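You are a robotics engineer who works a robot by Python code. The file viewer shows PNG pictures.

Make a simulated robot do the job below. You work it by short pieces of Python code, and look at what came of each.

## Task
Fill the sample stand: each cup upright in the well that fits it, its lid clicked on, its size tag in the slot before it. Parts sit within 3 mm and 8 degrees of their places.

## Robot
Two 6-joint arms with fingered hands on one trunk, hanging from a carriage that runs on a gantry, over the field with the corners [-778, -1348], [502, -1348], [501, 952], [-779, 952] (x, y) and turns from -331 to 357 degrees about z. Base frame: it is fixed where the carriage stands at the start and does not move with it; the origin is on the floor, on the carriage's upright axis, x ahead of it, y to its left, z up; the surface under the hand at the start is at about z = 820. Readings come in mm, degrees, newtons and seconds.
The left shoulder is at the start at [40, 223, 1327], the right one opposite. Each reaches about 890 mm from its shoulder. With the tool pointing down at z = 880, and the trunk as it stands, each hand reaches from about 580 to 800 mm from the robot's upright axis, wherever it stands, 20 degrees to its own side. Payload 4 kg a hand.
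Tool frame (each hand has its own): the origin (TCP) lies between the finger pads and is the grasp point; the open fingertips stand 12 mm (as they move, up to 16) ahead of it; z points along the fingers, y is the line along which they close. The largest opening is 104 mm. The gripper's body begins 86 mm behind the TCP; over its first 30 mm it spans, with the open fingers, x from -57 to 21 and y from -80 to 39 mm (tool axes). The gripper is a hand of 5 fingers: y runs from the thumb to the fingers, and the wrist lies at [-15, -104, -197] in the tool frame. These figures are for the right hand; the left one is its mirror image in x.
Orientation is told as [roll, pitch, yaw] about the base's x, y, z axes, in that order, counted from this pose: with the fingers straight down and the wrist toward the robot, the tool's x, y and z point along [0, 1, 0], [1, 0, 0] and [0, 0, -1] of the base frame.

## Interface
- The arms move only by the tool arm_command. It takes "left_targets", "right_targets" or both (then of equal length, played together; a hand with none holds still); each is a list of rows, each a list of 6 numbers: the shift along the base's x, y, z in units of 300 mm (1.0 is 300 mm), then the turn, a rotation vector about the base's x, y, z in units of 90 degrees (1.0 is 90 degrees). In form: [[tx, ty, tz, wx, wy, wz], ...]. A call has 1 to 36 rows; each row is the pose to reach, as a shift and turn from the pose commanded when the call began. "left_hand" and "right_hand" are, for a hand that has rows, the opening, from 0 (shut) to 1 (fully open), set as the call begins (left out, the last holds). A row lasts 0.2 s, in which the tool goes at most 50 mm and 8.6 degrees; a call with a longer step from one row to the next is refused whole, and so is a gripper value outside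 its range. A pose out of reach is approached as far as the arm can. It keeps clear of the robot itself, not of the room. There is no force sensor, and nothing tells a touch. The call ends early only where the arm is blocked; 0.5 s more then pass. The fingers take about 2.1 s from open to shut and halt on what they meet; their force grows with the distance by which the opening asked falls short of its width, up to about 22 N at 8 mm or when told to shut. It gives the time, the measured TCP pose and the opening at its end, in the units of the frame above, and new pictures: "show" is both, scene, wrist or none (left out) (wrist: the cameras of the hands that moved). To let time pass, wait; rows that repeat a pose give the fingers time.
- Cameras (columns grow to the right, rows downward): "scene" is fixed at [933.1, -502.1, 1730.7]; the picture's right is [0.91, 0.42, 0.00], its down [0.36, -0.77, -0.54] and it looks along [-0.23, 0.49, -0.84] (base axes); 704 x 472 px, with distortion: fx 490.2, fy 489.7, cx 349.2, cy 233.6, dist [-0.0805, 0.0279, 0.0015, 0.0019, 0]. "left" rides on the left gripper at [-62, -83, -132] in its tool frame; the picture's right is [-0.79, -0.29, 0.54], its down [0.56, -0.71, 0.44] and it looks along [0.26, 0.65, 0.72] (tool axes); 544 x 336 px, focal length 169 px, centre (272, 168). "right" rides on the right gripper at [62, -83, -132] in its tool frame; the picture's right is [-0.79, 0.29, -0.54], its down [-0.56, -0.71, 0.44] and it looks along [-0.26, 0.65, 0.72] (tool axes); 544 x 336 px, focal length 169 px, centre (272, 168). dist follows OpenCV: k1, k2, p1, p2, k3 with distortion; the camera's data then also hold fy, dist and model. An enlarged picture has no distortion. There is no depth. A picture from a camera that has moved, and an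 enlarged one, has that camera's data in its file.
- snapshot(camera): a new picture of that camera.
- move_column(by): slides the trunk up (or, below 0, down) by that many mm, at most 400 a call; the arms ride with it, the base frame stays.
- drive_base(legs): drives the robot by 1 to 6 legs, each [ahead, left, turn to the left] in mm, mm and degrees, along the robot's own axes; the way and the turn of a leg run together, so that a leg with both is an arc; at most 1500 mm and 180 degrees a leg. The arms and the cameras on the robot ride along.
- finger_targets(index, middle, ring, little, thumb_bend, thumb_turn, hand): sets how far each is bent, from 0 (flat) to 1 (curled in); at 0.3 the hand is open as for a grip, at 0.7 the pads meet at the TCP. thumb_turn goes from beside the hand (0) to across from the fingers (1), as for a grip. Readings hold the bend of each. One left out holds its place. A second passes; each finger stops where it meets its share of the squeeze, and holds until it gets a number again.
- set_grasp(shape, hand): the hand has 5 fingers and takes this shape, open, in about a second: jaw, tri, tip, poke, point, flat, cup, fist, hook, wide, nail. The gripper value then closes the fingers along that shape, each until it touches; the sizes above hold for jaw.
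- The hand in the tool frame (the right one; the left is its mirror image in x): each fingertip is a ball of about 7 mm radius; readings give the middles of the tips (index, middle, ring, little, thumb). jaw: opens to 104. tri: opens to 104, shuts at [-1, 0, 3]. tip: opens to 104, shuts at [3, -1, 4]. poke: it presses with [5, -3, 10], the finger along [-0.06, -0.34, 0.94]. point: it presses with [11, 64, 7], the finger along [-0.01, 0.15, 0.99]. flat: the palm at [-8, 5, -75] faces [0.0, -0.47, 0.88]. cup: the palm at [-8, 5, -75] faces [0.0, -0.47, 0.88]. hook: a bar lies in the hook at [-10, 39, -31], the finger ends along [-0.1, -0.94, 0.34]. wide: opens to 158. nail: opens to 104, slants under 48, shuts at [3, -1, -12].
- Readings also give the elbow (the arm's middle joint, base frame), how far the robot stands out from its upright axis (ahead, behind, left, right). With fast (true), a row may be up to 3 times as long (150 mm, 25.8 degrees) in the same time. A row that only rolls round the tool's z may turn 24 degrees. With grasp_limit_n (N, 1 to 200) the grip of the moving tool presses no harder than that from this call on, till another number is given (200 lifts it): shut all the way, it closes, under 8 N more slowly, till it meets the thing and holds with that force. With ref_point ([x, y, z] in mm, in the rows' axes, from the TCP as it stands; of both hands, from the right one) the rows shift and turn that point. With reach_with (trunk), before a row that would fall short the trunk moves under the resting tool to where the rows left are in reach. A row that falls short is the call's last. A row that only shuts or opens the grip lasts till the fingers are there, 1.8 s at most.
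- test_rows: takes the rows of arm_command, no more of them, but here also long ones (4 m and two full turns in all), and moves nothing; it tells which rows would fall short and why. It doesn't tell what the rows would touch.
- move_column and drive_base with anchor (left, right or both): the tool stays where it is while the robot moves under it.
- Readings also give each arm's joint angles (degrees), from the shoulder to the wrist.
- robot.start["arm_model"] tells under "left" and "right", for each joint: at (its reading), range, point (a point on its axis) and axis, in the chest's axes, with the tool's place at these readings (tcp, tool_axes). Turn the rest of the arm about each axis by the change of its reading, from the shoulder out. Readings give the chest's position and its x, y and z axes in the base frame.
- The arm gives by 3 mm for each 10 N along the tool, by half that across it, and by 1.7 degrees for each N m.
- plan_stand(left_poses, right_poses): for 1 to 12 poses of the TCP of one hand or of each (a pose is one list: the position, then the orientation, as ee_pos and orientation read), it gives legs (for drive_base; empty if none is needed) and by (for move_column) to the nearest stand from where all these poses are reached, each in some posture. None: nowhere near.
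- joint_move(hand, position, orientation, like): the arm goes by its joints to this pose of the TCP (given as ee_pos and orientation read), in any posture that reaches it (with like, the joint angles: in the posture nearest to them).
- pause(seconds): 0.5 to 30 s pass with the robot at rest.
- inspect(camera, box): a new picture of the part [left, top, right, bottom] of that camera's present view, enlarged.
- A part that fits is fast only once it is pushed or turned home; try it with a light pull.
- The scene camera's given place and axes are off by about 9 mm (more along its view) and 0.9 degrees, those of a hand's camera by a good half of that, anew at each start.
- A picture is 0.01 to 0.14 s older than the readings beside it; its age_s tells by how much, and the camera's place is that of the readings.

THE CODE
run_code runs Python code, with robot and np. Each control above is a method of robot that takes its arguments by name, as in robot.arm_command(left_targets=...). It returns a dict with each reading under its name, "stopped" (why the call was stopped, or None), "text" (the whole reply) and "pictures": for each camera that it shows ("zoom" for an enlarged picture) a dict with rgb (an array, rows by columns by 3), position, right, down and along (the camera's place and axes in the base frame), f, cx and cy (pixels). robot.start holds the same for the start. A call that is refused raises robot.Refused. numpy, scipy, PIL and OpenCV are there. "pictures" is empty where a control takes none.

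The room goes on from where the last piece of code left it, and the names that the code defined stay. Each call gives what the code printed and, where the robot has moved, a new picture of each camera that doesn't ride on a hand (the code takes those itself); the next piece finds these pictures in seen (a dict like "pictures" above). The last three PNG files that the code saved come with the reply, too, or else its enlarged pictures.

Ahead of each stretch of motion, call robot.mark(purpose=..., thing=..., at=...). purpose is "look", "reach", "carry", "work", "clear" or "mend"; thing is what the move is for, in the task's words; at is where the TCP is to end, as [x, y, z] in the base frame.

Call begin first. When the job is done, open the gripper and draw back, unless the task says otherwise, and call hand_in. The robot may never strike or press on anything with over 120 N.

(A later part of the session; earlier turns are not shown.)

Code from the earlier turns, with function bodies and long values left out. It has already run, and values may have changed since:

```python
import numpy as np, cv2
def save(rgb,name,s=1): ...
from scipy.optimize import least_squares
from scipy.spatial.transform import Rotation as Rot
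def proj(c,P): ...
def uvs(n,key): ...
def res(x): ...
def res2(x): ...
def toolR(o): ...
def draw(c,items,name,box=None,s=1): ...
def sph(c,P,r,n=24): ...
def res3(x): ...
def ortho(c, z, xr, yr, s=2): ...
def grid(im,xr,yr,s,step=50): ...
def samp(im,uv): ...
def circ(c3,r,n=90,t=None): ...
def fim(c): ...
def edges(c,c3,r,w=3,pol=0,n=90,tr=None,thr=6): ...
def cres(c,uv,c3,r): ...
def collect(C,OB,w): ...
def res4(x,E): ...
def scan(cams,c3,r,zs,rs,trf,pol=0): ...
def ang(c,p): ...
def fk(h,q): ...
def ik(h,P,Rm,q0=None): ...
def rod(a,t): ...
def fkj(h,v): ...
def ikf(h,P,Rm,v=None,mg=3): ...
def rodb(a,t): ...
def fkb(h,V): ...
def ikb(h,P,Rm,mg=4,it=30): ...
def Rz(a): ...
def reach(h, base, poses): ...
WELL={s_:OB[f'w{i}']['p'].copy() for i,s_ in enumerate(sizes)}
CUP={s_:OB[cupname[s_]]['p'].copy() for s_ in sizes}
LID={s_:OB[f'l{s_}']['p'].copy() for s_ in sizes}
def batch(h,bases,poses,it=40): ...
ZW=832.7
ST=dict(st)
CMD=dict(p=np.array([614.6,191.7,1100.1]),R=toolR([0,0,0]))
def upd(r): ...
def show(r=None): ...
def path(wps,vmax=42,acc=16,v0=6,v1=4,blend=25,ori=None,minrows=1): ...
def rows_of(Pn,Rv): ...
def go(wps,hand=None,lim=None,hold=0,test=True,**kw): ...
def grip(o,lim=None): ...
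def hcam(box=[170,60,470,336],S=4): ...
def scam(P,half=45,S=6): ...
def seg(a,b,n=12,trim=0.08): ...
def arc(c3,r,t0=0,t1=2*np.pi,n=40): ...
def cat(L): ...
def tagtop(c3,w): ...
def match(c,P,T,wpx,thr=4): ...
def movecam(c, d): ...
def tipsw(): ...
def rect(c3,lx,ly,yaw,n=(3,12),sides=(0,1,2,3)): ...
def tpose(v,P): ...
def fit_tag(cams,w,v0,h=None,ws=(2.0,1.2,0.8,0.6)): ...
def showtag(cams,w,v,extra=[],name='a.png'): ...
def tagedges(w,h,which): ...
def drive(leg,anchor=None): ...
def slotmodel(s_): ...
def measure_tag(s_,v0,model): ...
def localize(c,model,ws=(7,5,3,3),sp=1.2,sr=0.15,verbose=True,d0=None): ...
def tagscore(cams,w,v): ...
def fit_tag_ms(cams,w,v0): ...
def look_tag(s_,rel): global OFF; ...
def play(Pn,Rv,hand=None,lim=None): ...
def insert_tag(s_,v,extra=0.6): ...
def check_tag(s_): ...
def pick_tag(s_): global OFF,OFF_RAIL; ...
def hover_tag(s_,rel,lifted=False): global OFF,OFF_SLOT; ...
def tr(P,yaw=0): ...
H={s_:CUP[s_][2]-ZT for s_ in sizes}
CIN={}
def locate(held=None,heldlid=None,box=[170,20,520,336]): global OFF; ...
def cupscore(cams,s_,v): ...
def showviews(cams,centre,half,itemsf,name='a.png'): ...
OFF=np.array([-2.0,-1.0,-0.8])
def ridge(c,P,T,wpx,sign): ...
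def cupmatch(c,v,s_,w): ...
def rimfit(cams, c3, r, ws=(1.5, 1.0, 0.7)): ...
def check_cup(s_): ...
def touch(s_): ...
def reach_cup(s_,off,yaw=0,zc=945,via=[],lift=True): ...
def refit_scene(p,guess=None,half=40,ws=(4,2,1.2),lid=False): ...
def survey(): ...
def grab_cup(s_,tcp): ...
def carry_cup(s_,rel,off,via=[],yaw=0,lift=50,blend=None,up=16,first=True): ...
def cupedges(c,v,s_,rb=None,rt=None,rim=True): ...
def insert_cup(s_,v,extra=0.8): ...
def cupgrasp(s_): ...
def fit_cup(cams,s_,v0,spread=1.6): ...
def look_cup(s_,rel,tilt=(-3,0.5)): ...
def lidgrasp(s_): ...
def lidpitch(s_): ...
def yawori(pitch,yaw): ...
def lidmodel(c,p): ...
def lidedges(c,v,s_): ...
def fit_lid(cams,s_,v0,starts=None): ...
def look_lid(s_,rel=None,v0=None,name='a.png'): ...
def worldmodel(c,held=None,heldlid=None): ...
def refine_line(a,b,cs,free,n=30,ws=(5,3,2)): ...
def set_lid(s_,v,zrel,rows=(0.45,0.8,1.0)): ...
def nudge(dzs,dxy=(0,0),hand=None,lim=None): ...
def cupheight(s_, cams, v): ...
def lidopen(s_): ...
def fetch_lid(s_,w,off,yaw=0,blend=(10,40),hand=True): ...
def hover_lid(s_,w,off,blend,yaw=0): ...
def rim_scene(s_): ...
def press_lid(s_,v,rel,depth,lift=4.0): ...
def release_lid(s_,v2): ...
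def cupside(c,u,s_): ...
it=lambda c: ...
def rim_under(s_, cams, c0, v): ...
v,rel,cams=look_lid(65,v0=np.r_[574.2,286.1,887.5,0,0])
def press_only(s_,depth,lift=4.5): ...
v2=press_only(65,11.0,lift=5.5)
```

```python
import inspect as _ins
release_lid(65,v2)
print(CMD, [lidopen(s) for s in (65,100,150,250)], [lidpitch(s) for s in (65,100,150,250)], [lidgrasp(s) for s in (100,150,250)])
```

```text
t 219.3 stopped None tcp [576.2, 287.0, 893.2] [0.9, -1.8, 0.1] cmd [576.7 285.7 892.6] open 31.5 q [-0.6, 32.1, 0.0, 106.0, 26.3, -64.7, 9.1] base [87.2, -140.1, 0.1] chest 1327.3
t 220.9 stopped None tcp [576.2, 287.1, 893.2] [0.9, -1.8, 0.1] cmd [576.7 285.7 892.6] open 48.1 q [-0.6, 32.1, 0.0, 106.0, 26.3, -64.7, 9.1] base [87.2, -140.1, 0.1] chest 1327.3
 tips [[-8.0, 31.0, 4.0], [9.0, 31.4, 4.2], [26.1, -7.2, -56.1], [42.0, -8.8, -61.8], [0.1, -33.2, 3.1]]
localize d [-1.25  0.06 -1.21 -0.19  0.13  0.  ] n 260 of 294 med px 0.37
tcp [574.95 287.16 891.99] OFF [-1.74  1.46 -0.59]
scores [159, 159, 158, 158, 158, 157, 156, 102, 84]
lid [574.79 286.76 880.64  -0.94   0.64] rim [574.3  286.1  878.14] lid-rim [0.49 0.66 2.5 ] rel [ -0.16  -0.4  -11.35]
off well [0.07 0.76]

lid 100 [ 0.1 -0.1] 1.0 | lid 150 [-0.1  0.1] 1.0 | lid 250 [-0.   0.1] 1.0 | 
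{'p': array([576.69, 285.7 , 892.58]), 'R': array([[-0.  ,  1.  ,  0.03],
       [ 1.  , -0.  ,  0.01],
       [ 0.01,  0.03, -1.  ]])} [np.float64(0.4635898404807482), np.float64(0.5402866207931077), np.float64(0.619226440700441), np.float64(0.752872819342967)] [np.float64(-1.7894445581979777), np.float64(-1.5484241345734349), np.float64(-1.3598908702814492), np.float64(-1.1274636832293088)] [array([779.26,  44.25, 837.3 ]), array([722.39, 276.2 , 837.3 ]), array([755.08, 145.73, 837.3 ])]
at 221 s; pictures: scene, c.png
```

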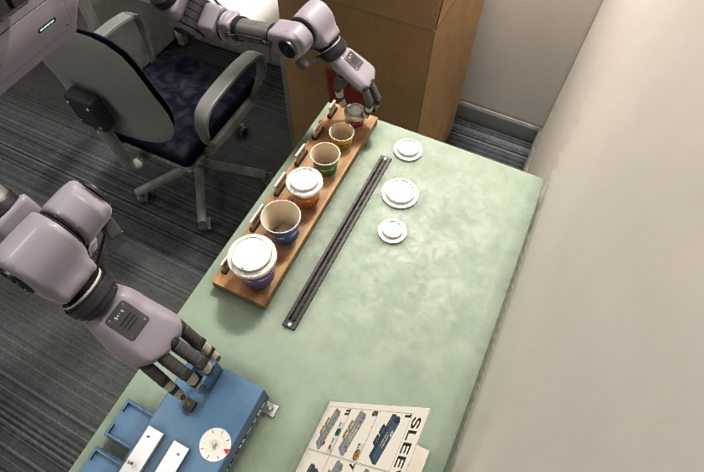

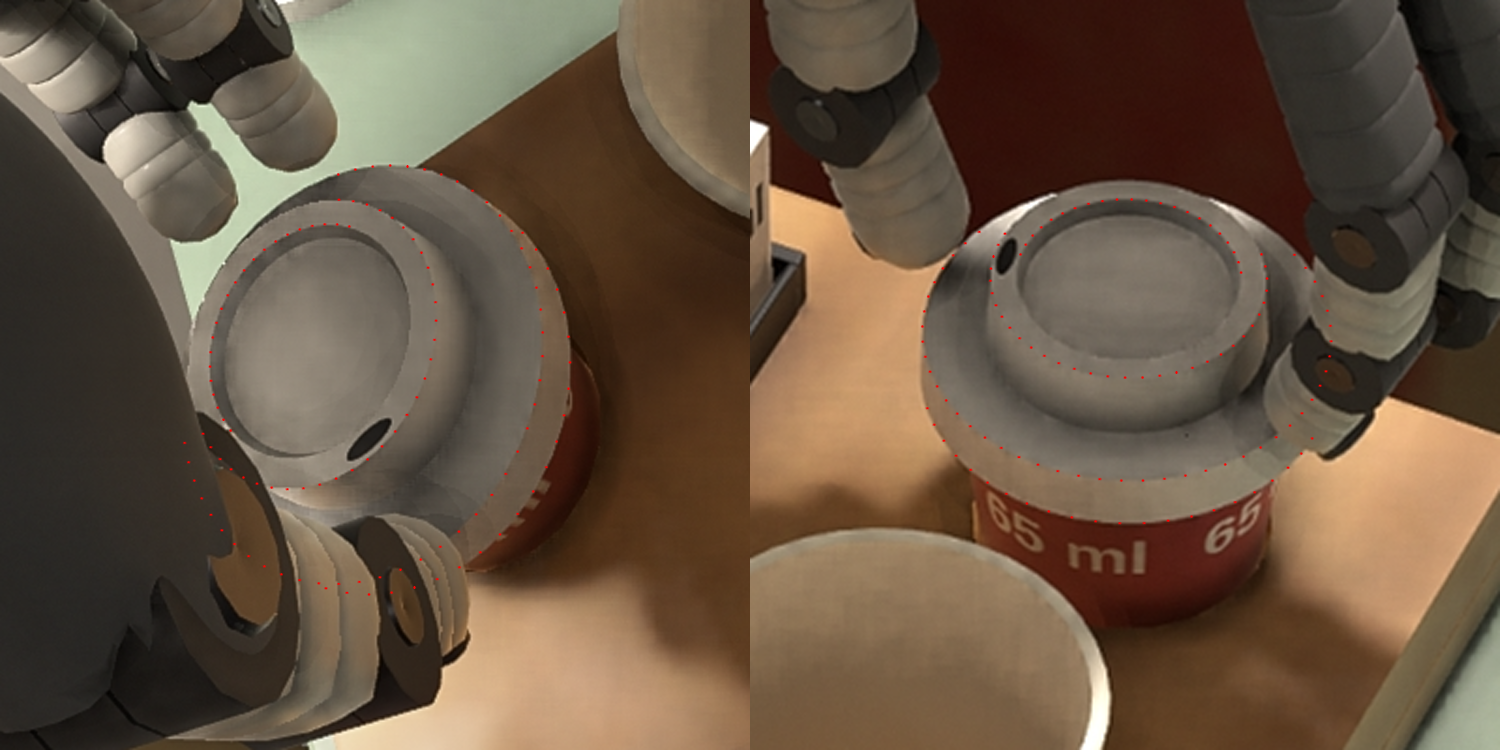

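```python
p=CMD['p'].copy()
fetch_lid(100,[p+[0,0,28]],np.array([-2.3,-0.5,-2.0]),blend=(10,36))
```

```text
t 223.9 stopped None tcp [781.0, 44.8, 848.8] [-0.1, -1.6, 0.0] cmd [781.6  44.7 847.3] open 54.5 q [38.0, -8.7, 0.0, 49.7, -11.3, -49.7, 7.3] base [87.2, -140.2, 0.1] chest 1327.3
localize d [-2.48  0.06 -3.33 -0.18 -0.15 -0.08] n 70 of 108 med px 0.24
tcp [778.52  44.86 845.47] OFF [-3.04  0.11 -1.83]
lid check [ 0.04 -0.01] 0.8611111111111112
t 224.7 stopped None tcp [783.0, 45.6, 838.8] [-0.1, -1.6, 0.0] cmd [782.3  44.1 838.8] open 54.5 q [38.4, -8.6, 0.0, 47.1, -11.6, -47.6, 7.9] base [87.2, -140.1, 0.1] chest 1327.3
t 225.8 stopped None tcp [782.9, 46.0, 839.0] [-0.1, -1.6, 0.0] cmd [782.3  44.1 838.8] open 44.4 q [38.4, -8.6, 0.0, 47.2, -11.6, -47.7, 7.8] base [87.2, -140.2, 0.1] chest 1327.3
 tips [[-8.0, 27.9, 3.5], [10.2, 29.9, 3.4], [26.2, -7.1, -55.3], [42.0, -8.8, -61.8], [-0.4, -29.4, 3.3]]
boss 45.1898085624832
at 226 s; pictures: scene, b.png
```

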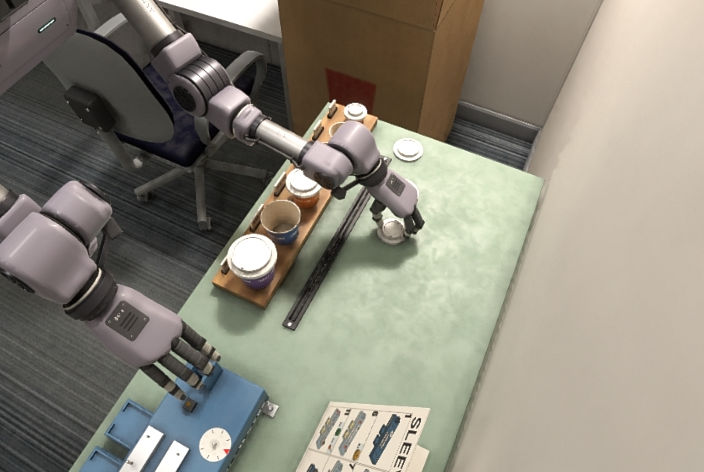

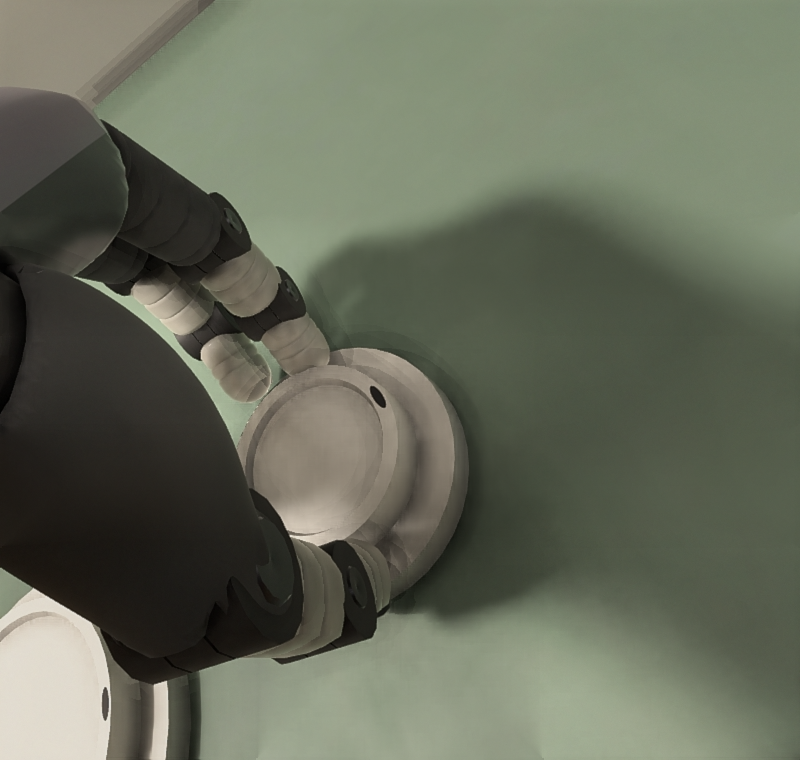

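```python
p=CMD['p'].copy()
v,rel,cams=hover_lid(100,[p+[0,0,98]],np.array([-2.8,-0.7,-1.5]),[60])
u=rim_under(100,cams,CIN[100],v)
```

```text
t 228.8 stopped None tcp [578.6, 210.1, 911.1] [0.5, -1.7, 0.1] cmd [578.2 208.8 911.6] open 39.6 q [2.3, 17.9, 0.0, 112.8, 14.4, -75.6, 6.8] base [87.2, -140.2, 0.1] chest 1327.3
localize d [-2.58 -0.84 -0.82 -0.12 -0.22 -0.07] n 230 of 341 med px 0.54
tcp [576.02 209.26 910.28] OFF [-2.15  0.48 -1.35]
scores [136, 136, 136, 136, 136, 135, 135, 101, 63]
lid [577.   209.4  900.26   1.15  -0.98] rim [576.17 208.78 885.84] lid-rim [ 0.82  0.62 14.42] rel [  0.98   0.14 -10.03]
rim under lid [575.67 208.4 ] score 62 lid-rim [1.33 0.99]
at 229 s; pictures: scene, a.png, b.png
```

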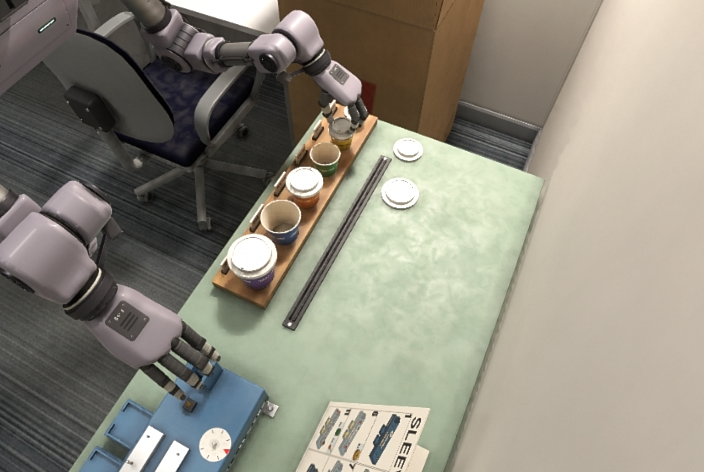

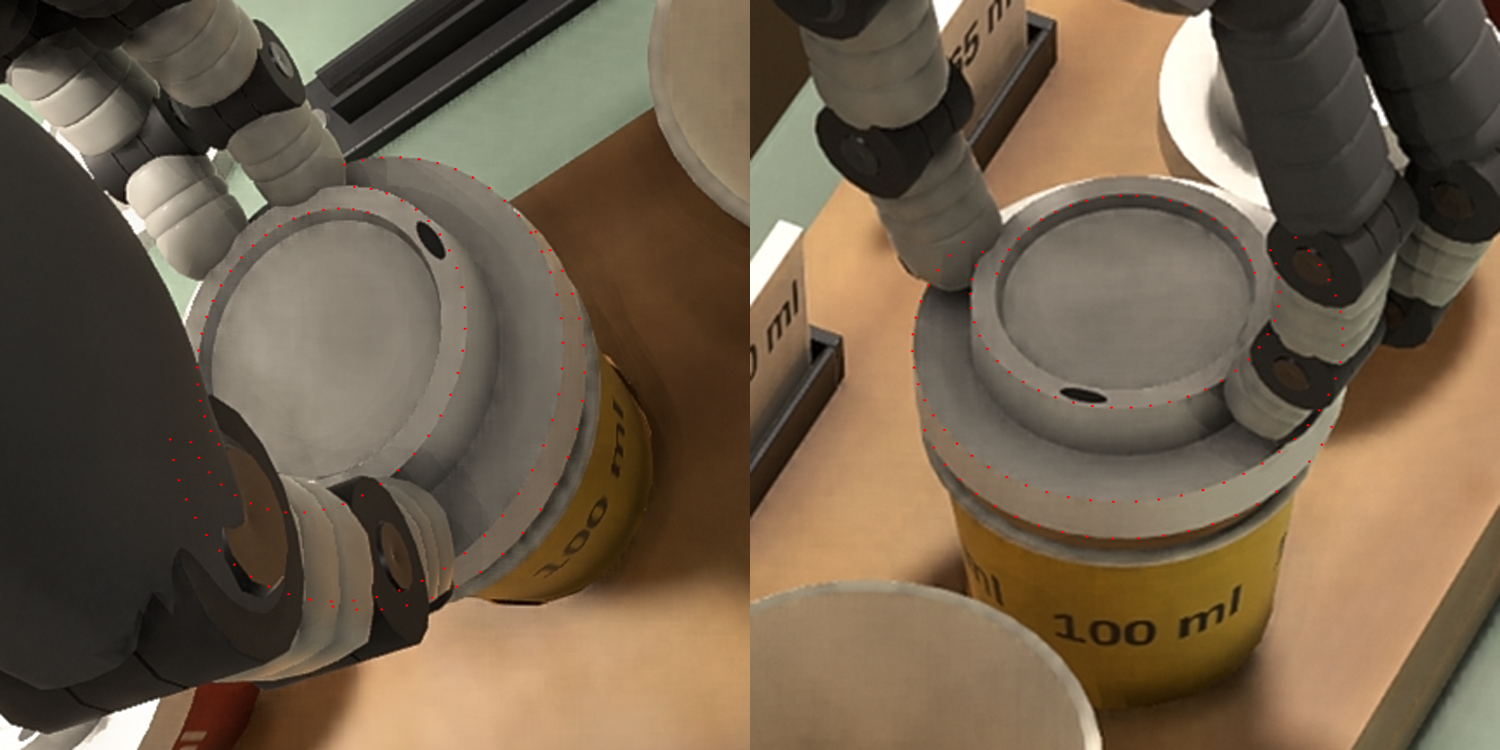

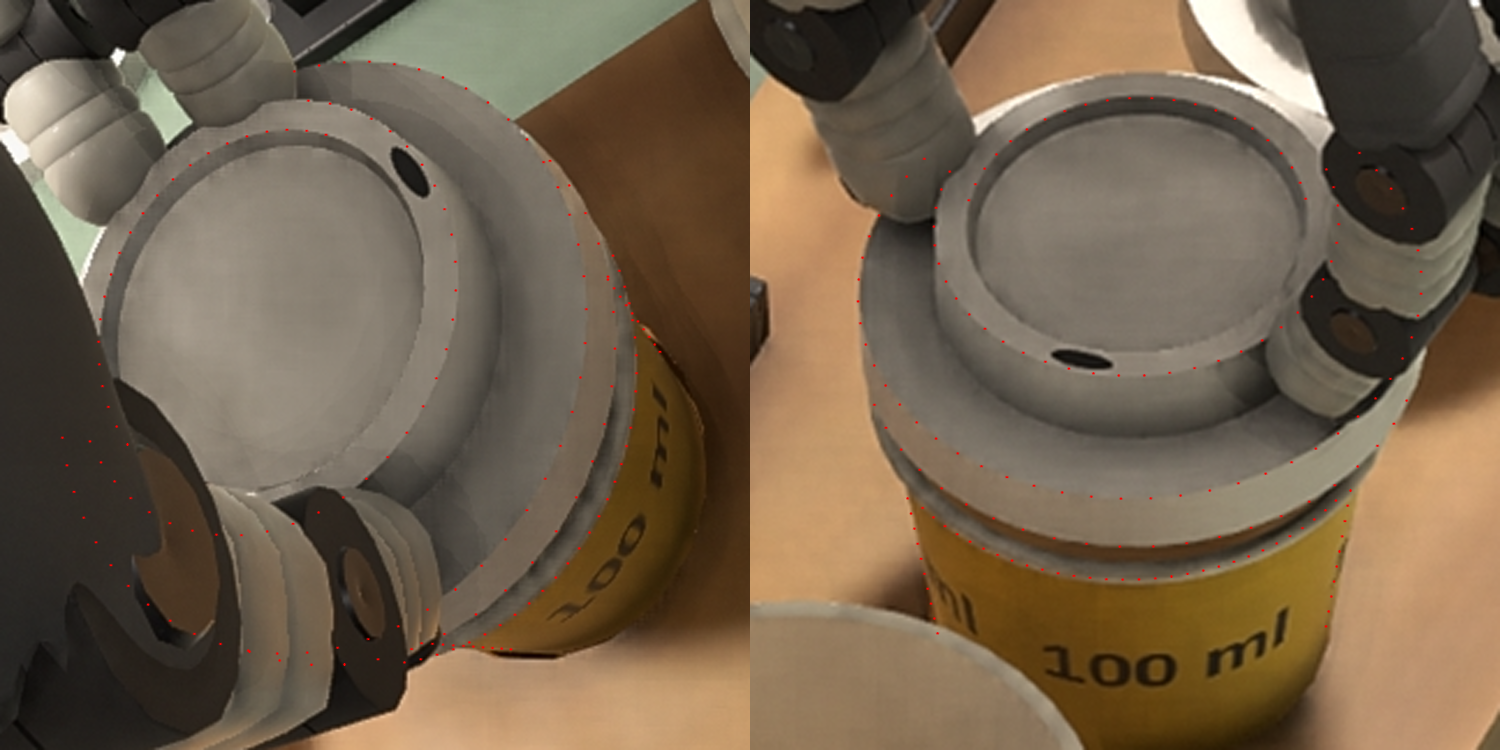

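```python
CIN[100][:2]=u
def centre_lid(s_,v,zrel=11.3):
    v=v.copy(); v[3]+=0.9
    b=v[:3].copy(); tcp=CMD['p']+OFF; c=CIN[s_]
    Q=Rot.from_rotvec(np.radians([v[3],v[4],0])).as_matrix().T; rv=Rot.from_matrix(Q).as_rotvec(); arm=Q@(tcp-b)
    E=np.r_[c[:2],c[2]+zrel]+arm
    play(np.array([tcp+0.7*(E-tcp),E])-OFF,np.array([rv*0.7,rv]))
    return look_lid(s_,v0=np.r_[c+[0,0,zrel],0,0])
v,rel,cams=centre_lid(100,v)
u=rim_under(100,cams,CIN[100],v)
```

```text
t 229.5 stopped None tcp [577.5, 207.5, 908.2] [-1.4, -0.6, 0.2] cmd [577.  208.1 908.5] open 39.1 q [2.6, 18.9, 0.0, 112.1, 17.1, -76.0, 7.8] base [87.2, -140.2, 0.1] chest 1327.3
localize d [-3.12 -1.21 -1.96  0.2  -0.2  -0.03] n 231 of 344 med px 0.64
tcp [574.38 206.29 906.24] OFF [-2.64 -1.85 -2.29]
scores [134, 133, 133, 133, 132, 132, 131, 79, 74]
lid [576.16 208.32 896.94  -0.9    0.11] rim [575.67 208.4  885.84] lid-rim [ 0.5  -0.08 11.11] rel [ 1.79  2.03 -9.29]
rim under lid [575.56 208.5 ] score 50 lid-rim [ 0.6  -0.17]
at 230 s; pictures: scene, a.png, b.png
```

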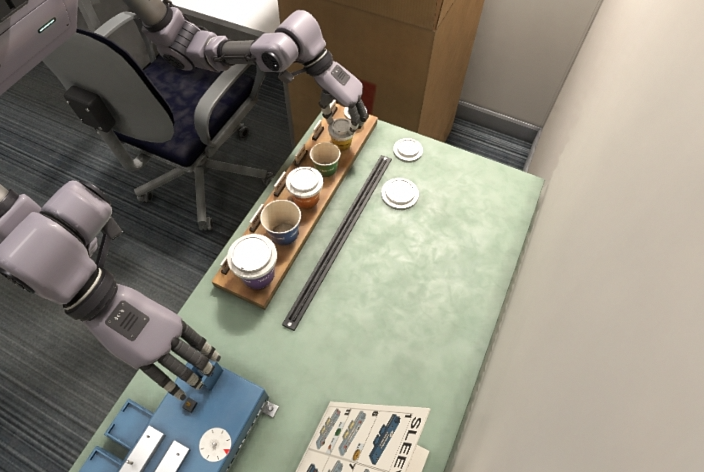

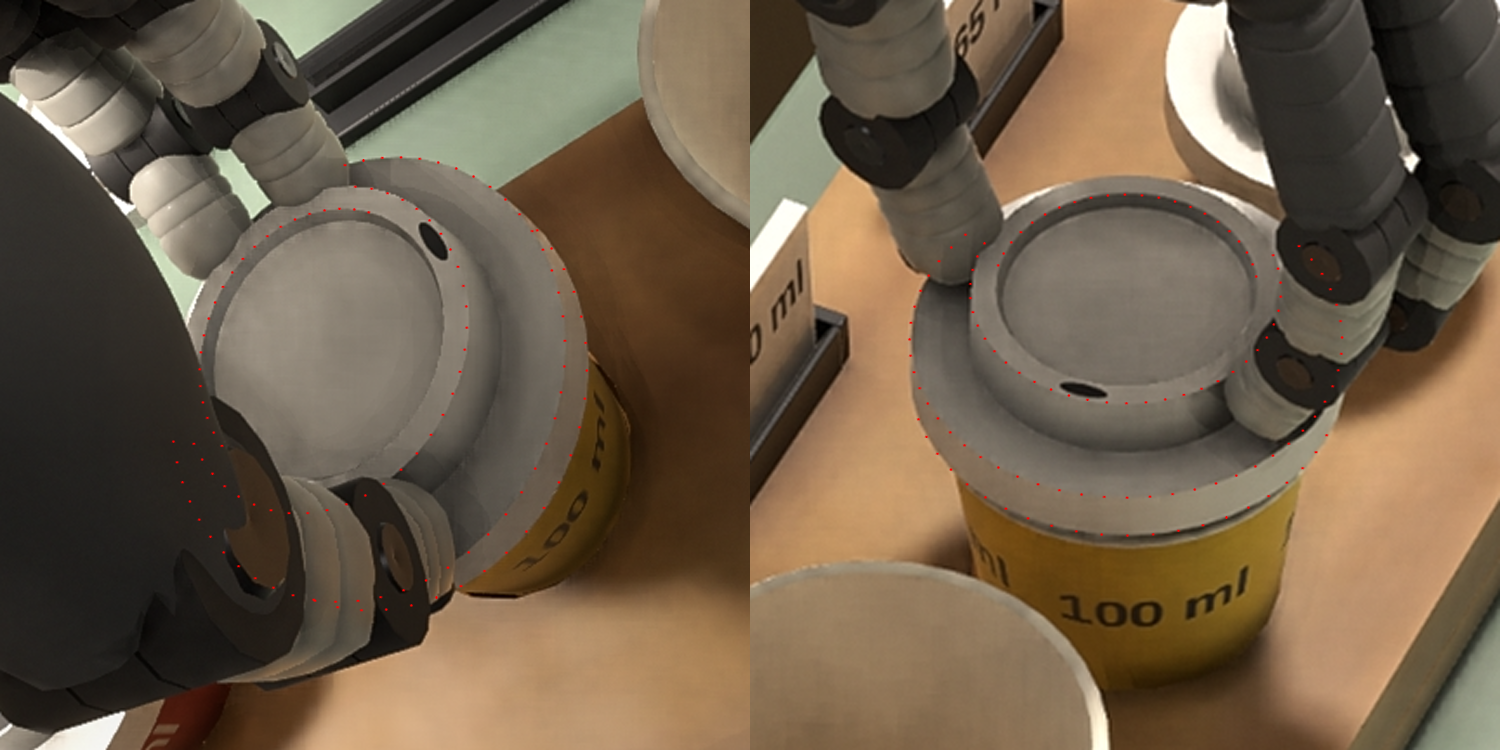

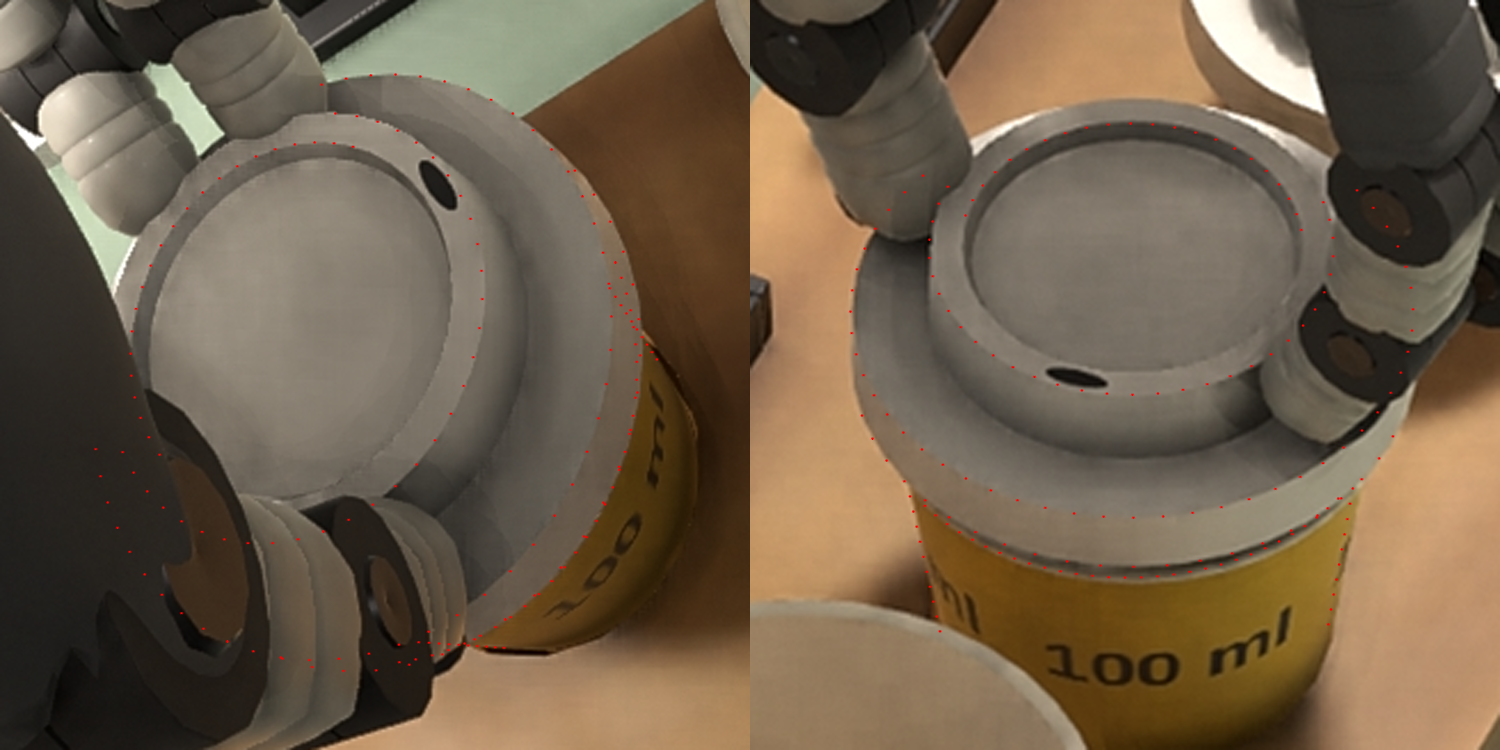

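```python
nudge([-2.5,-5.0,-7.4],dxy=(-0.5,0.1))
v2=press_only(100,11.5,5.0)
```

```text
t 230.4 stopped None tcp [576.9, 208.7, 900.7] [-1.4, -0.7, 0.2] cmd [576.5 208.2 901.1] open 39.1 q [2.1, 18.6, 0.0, 111.4, 16.7, -74.9, 7.4] base [87.2, -140.1, 0.1] chest 1327.3
localize d [-3.71 -1.07 -1.18 -0.05 -0.22  0.06] n 223 of 341 med px 0.62
tcp [573.19 207.63 899.52] OFF [-3.32 -0.61 -1.61]
scores [141, 140, 140, 140, 140, 139, 139, 139, 76]
lid [575.6  208.28 890.24  -1.51   0.42] rim [575.67 208.4  885.84] lid-rim [-0.07 -0.12  4.4 ] rel [ 2.4   0.65 -9.28]
t 231.4 stopped None tcp [577.8, 209.0, 898.7] [-1.3, -1.3, 0.1] cmd [574.3 207.6 888.6] open 40.8 q [1.6, 18.4, 0.0, 111.1, 16.5, -73.4, 7.2] base [87.2, -140.2, 0.1] chest 1326.7
deflection [ 3.5  1.4 10.1] [[-7.6, 26.3, 3.9], [9.4, 25.6, 2.9], [26.9, -4.8, -66.2], [42.7, -7.0, -70.3], [-0.4, -29.1, 3.4]]
t 232.6 stopped None tcp [576.5, 209.5, 904.9] [-1.4, -0.6, 0.1] cmd [576.4 208.1 905.1] open 40.7 q [2.3, 18.8, 0.0, 112.0, 16.9, -75.6, 7.7] base [87.2, -140.1, 0.1] chest 1327.1
localize d [-2.88  0.77 -3.6  -0.03 -0.22  0.01] n 231 of 345 med px 0.59
tcp [573.62 210.27 901.3 ] OFF [-2.74  2.13 -3.83]
scores [139, 134, 133, 133, 132, 106, 87, 84, 67]
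lid [574.37 208.71 893.04  -1.06   0.66] rim [575.67 208.4  885.84] lid-rim [-1.3   0.31  7.2 ] rel [ 0.75 -1.56 -8.26]
at 233 s; pictures: scene, a.png, b.png
```

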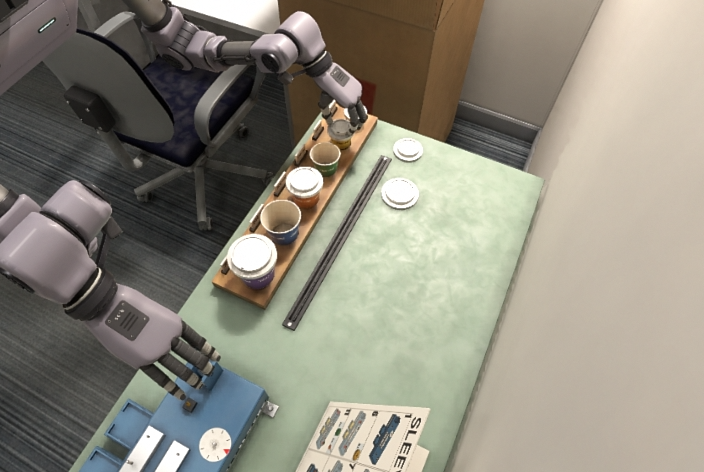

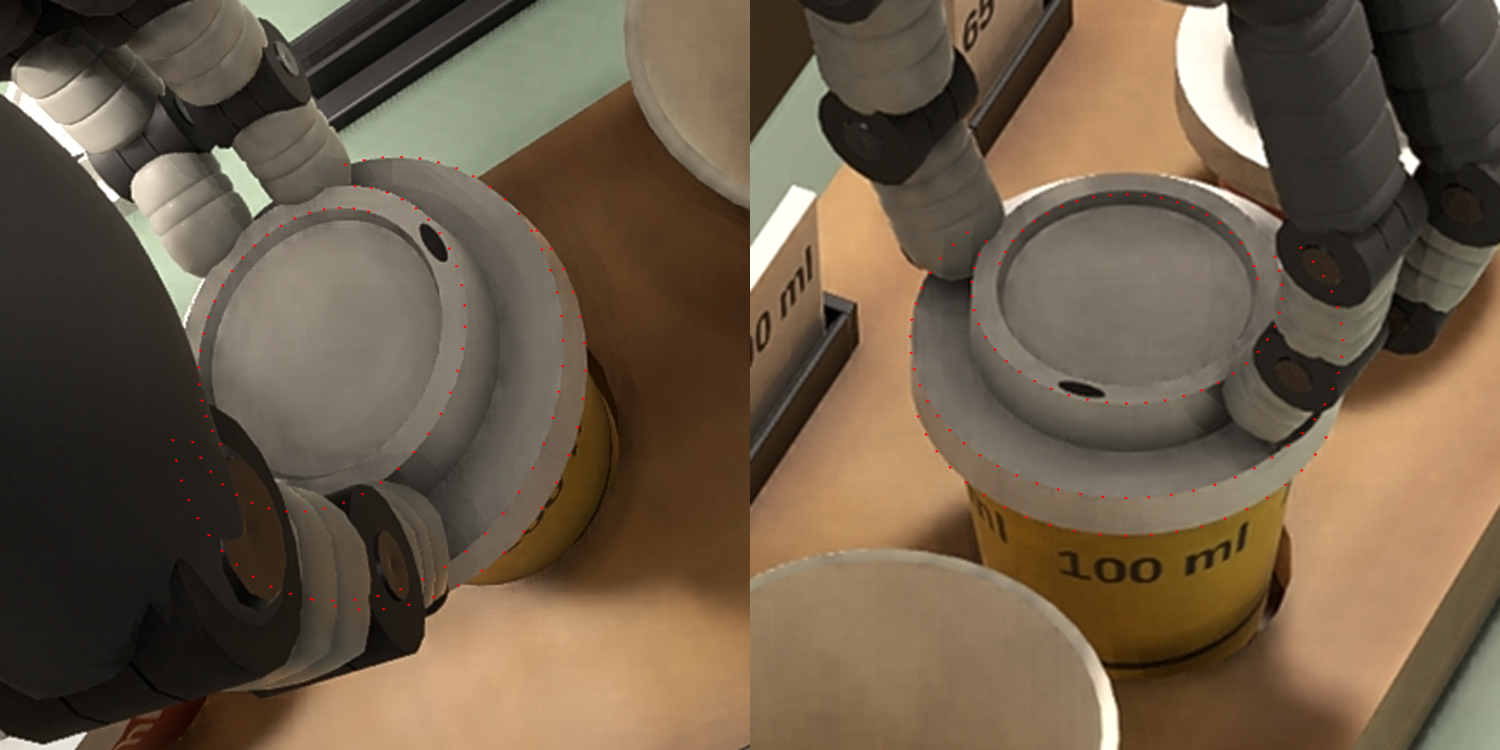

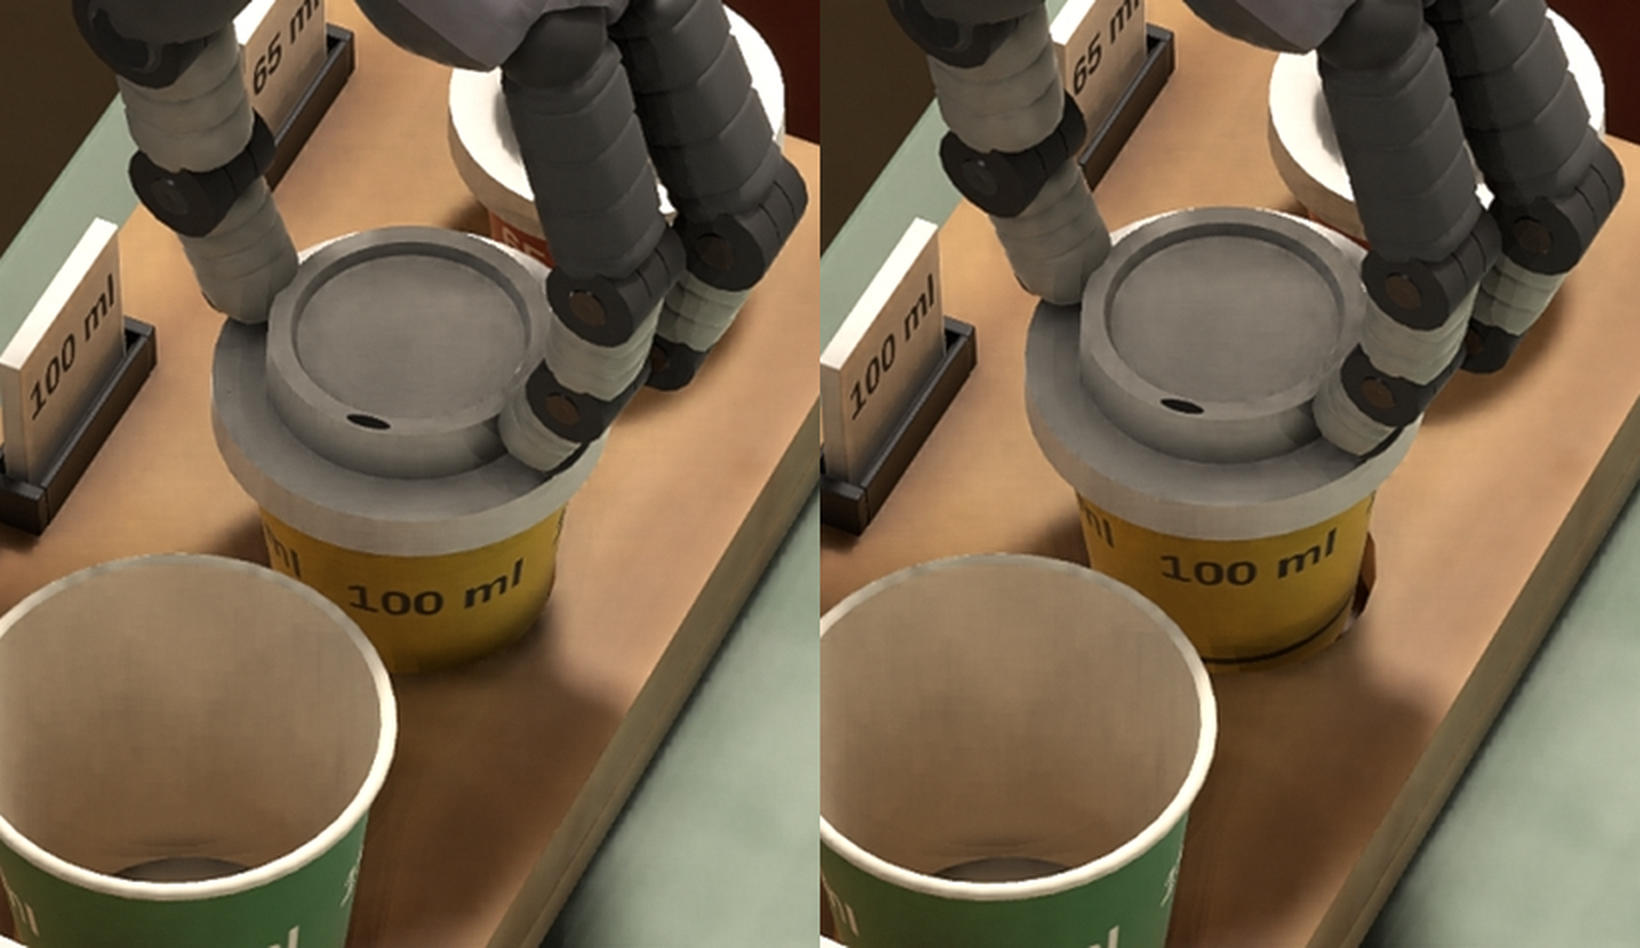

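```python
release_lid(100,v2)
```

```text
t 233.3 stopped None tcp [578.1, 208.8, 900.3] [-1.4, -0.6, 0.1] cmd [577.1 207.7 900.2] open 40.7 q [2.2, 18.6, 0.0, 111.1, 16.7, -74.7, 7.3] base [87.2, -140.1, 0.1] chest 1327.2
t 234.8 stopped None tcp [578.0, 208.7, 900.3] [-1.4, -0.6, 0.1] cmd [577.1 207.7 900.2] open 56.4 q [2.2, 18.5, 0.0, 111.1, 16.7, -74.7, 7.3] base [87.2, -140.1, 0.1] chest 1327.2
 tips [[-8.2, 35.0, 3.8], [10.1, 35.5, 4.3], [26.5, -6.8, -55.9], [41.7, -8.8, -63.2], [0.0, -36.5, 3.4]]
localize d [-1.79 -1.33 -2.43 -0.14 -0.22 -0.  ] n 229 of 342 med px 0.62
tcp [576.21 207.37 897.87] OFF [-0.94 -0.31 -2.36]
scores [146, 146, 145, 145, 145, 144, 143, 124, 56]
lid [575.1  207.73 887.35  -1.06   0.46] rim [575.67 208.4  885.84] lid-rim [-0.57 -0.67  1.51] rel [ -1.11   0.36 -10.52]
off well [-0.27 -0.41]

lid 150 [-0.1  0.1] 1.0 | lid 250 [-0.   0.1] 1.0 |
at 235 s; pictures: scene, c.png
```

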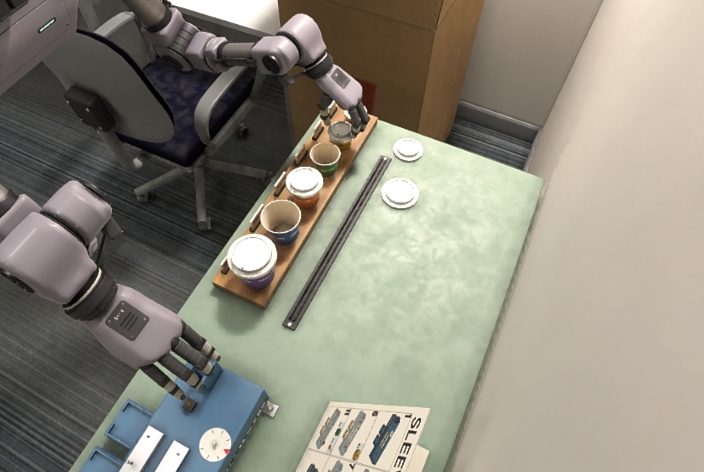

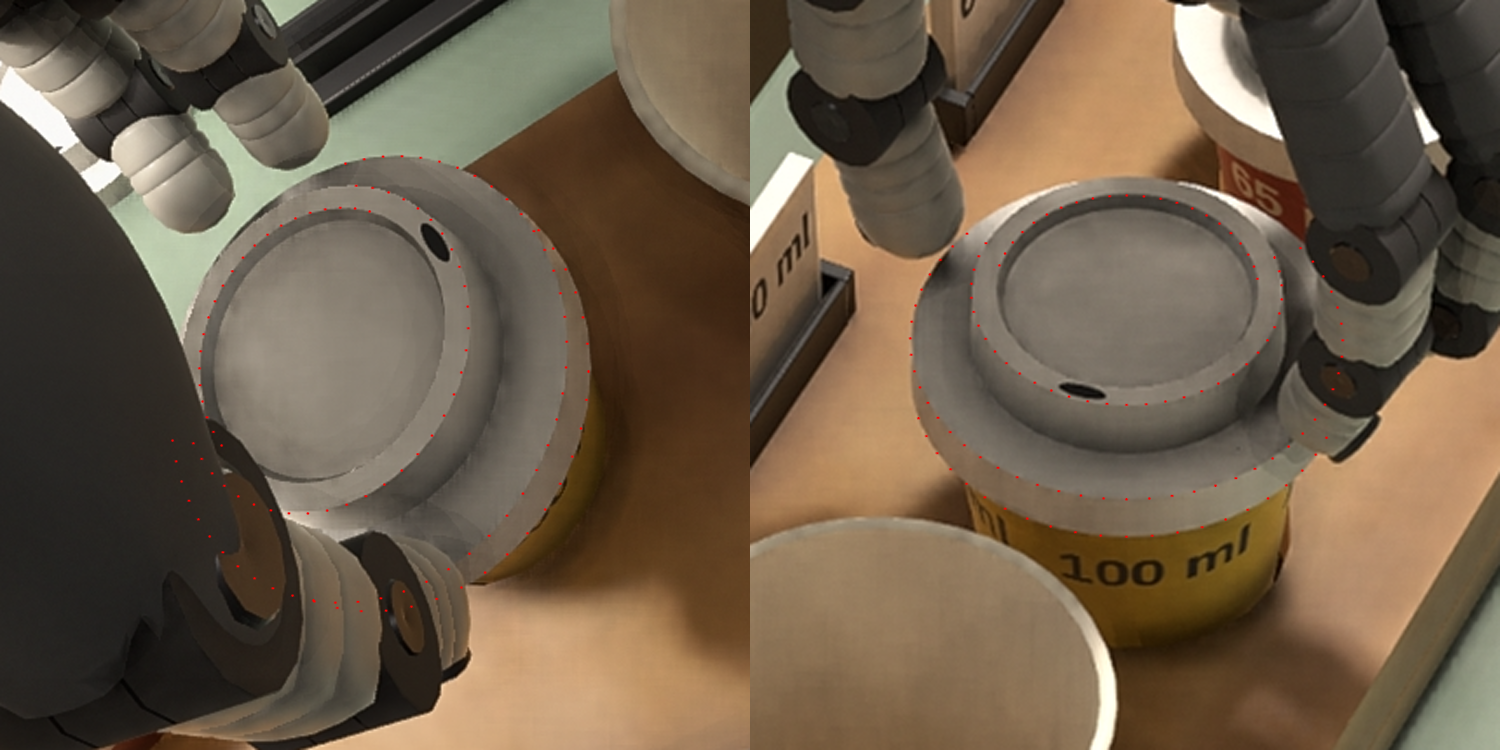

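```python
p=CMD['p'].copy()
fetch_lid(150,[p+[0,0,28]],np.array([-2.5,-0.3,-2.0]),blend=(10,36))
```

```text
t 237.2 stopped None tcp [725.5, 276.7, 846.5] [0.0, -1.1, -0.1] cmd [724.9 276.5 847.3] open 64.0 q [30.3, 16.6, 0.0, 62.4, 20.2, -55.9, -9.5] base [87.2, -140.1, 0.1] chest 1327.2
localize d [-3.29  0.   -3.59 -0.11 -0.31 -0.05] n 91 of 110 med px 0.25
tcp [722.21 276.7  842.91] OFF [-2.68  0.2  -4.39]
lid check [-0.08  0.14] 0.8611111111111112
t 237.9 stopped None tcp [725.8, 276.0, 840.9] [0.0, -1.2, -0.1] cmd [725.1 276.  841.4] open 64.0 q [30.4, 16.4, 0.0, 61.3, 20.2, -54.9, -9.8] base [87.2, -140.2, 0.1] chest 1327.2
t 239.4 stopped None tcp [725.5, 276.1, 840.7] [0.1, -1.2, -0.1] cmd [725.1 276.  841.4] open 46.0 q [30.4, 16.4, 0.0, 61.3, 20.2, -54.9, -9.8] base [87.2, -140.1, 0.1] chest 1327.2
 tips [[-8.2, 30.3, 3.2], [10.1, 29.4, 4.4], [25.9, -7.2, -59.9], [42.0, -8.7, -66.0], [-0.2, -32.4, 3.0]]
boss 53.399549832845864
Traceback (most recent call last):
  File "code99", line 2, in <module>
    fetch_lid(150,[p+[0,0,28]],np.array([-2.5,-0.3,-2.0]),blend=(10,36))
    ~~~~~~~~~^^^^^^^^^^^^^^^^^^^^^^^^^^^^^^^^^^^^^^^^^^^^^^^^^^^^^^^^^^^
  File "code82", line 13, in fetch_lid
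    assert abs(ST['left_opening']-want)<7
           ^^^^^^^^^^^^^^^^^^^^^^^^^^^^^^
AssertionError
at 239 s; pictures: scene, b.png
```

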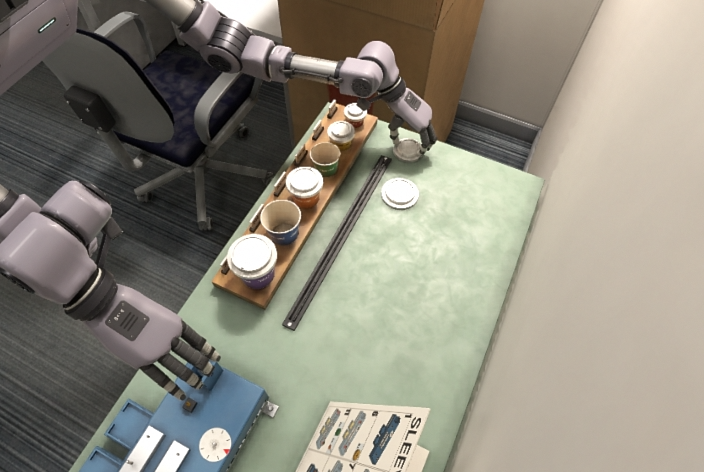

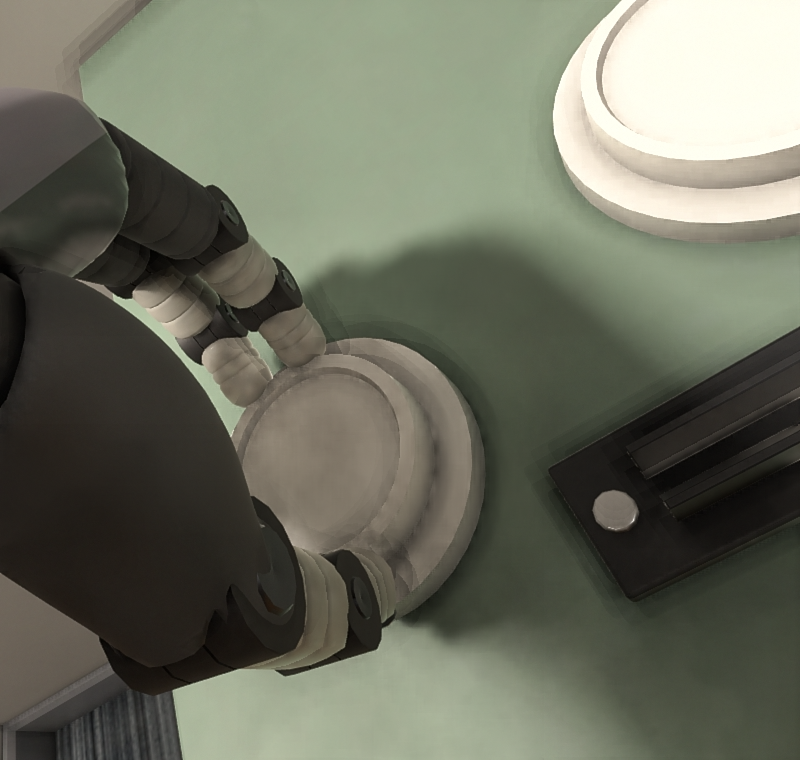

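```python
v,rel,cams=look_lid(150,v0=np.r_[LID[150][:3],0,0])
```

```text
localize d [-3.91 -0.26 -1.54  0.05 -0.15 -0.06] n 53 of 55 med px 0.25
tcp [721.59 275.84 839.16] OFF [-3.49 -0.16 -2.23]
scores [137, 136, 135, 135, 135, 95, 94, 91, 85]
lid [722.9  276.8  826.45  -0.51   0.54] rim [577.28 123.73 896.58] lid-rim [145.62 153.08 -70.13] rel [  1.31   0.96 -12.71]
at 239 s; pictures: a.png
```

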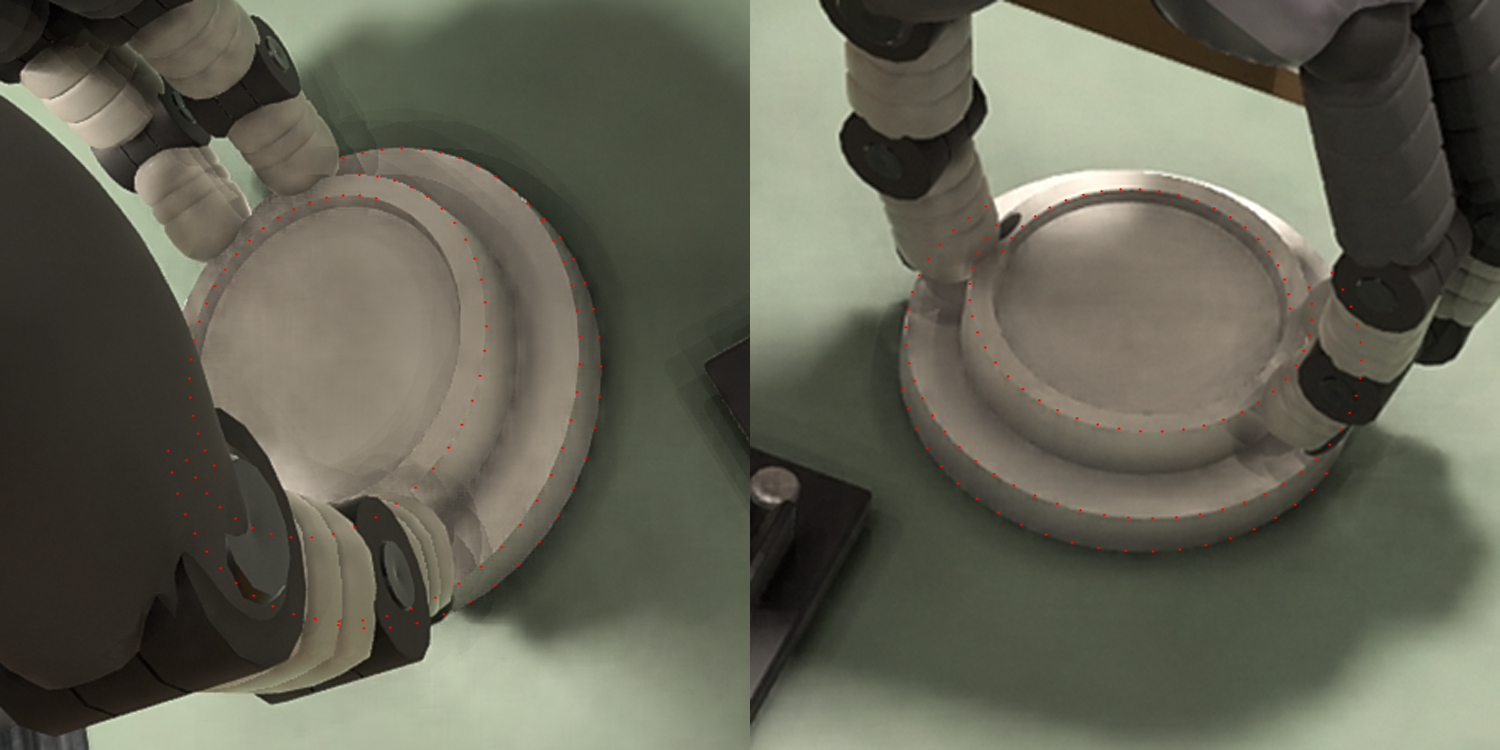

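```python
robot.mark(purpose='reach',thing='150 ml lid',at=list(lidgrasp(150)))
nudge([-1.8,-2.9],hand=0,lim=1.5)
grip(0,lim=8)
v,rel,cams=look_lid(150,v0=np.r_[LID[150][:3],0,0])
```

```text
t 240.3 stopped None tcp [726.1, 276.7, 840.2] [0.1, -1.4, 0.0] cmd [725.1 276.  838.5] open 47.5 q [30.4, 16.4, 0.0, 61.1, 20.2, -54.6, -9.9] base [87.2, -140.1, 0.1] chest 1327.2
t 241.0 stopped None tcp [725.9, 276.6, 840.1] [0.0, -1.2, -0.2] cmd [725.1 276.  838.5] open 46.2 q [30.4, 16.3, 0.0, 61.1, 20.2, -54.7, -9.9] base [87.2, -140.2, 0.1] chest 1327.2
 tips [[-8.2, 30.3, 3.2], [9.6, 29.0, 3.4], [26.8, -5.4, -62.6], [42.1, -8.2, -68.3], [0.5, -32.4, 3.1]]
localize d [-3.05 -0.83 -1.62  0.06 -0.24 -0.24] n 56 of 56 med px 0.24
tcp [722.85 275.77 838.48] OFF [-2.23 -0.23 -0.02]
scores [121, 119, 119, 119, 118, 118, 118, 106, 93]
lid [722.32 277.11 826.16  -0.7    0.08] rim [577.28 123.73 896.58] lid-rim [145.04 153.38 -70.42] rel [ -0.53   1.34 -12.32]
at 241 s; pictures: scene, a.png
```

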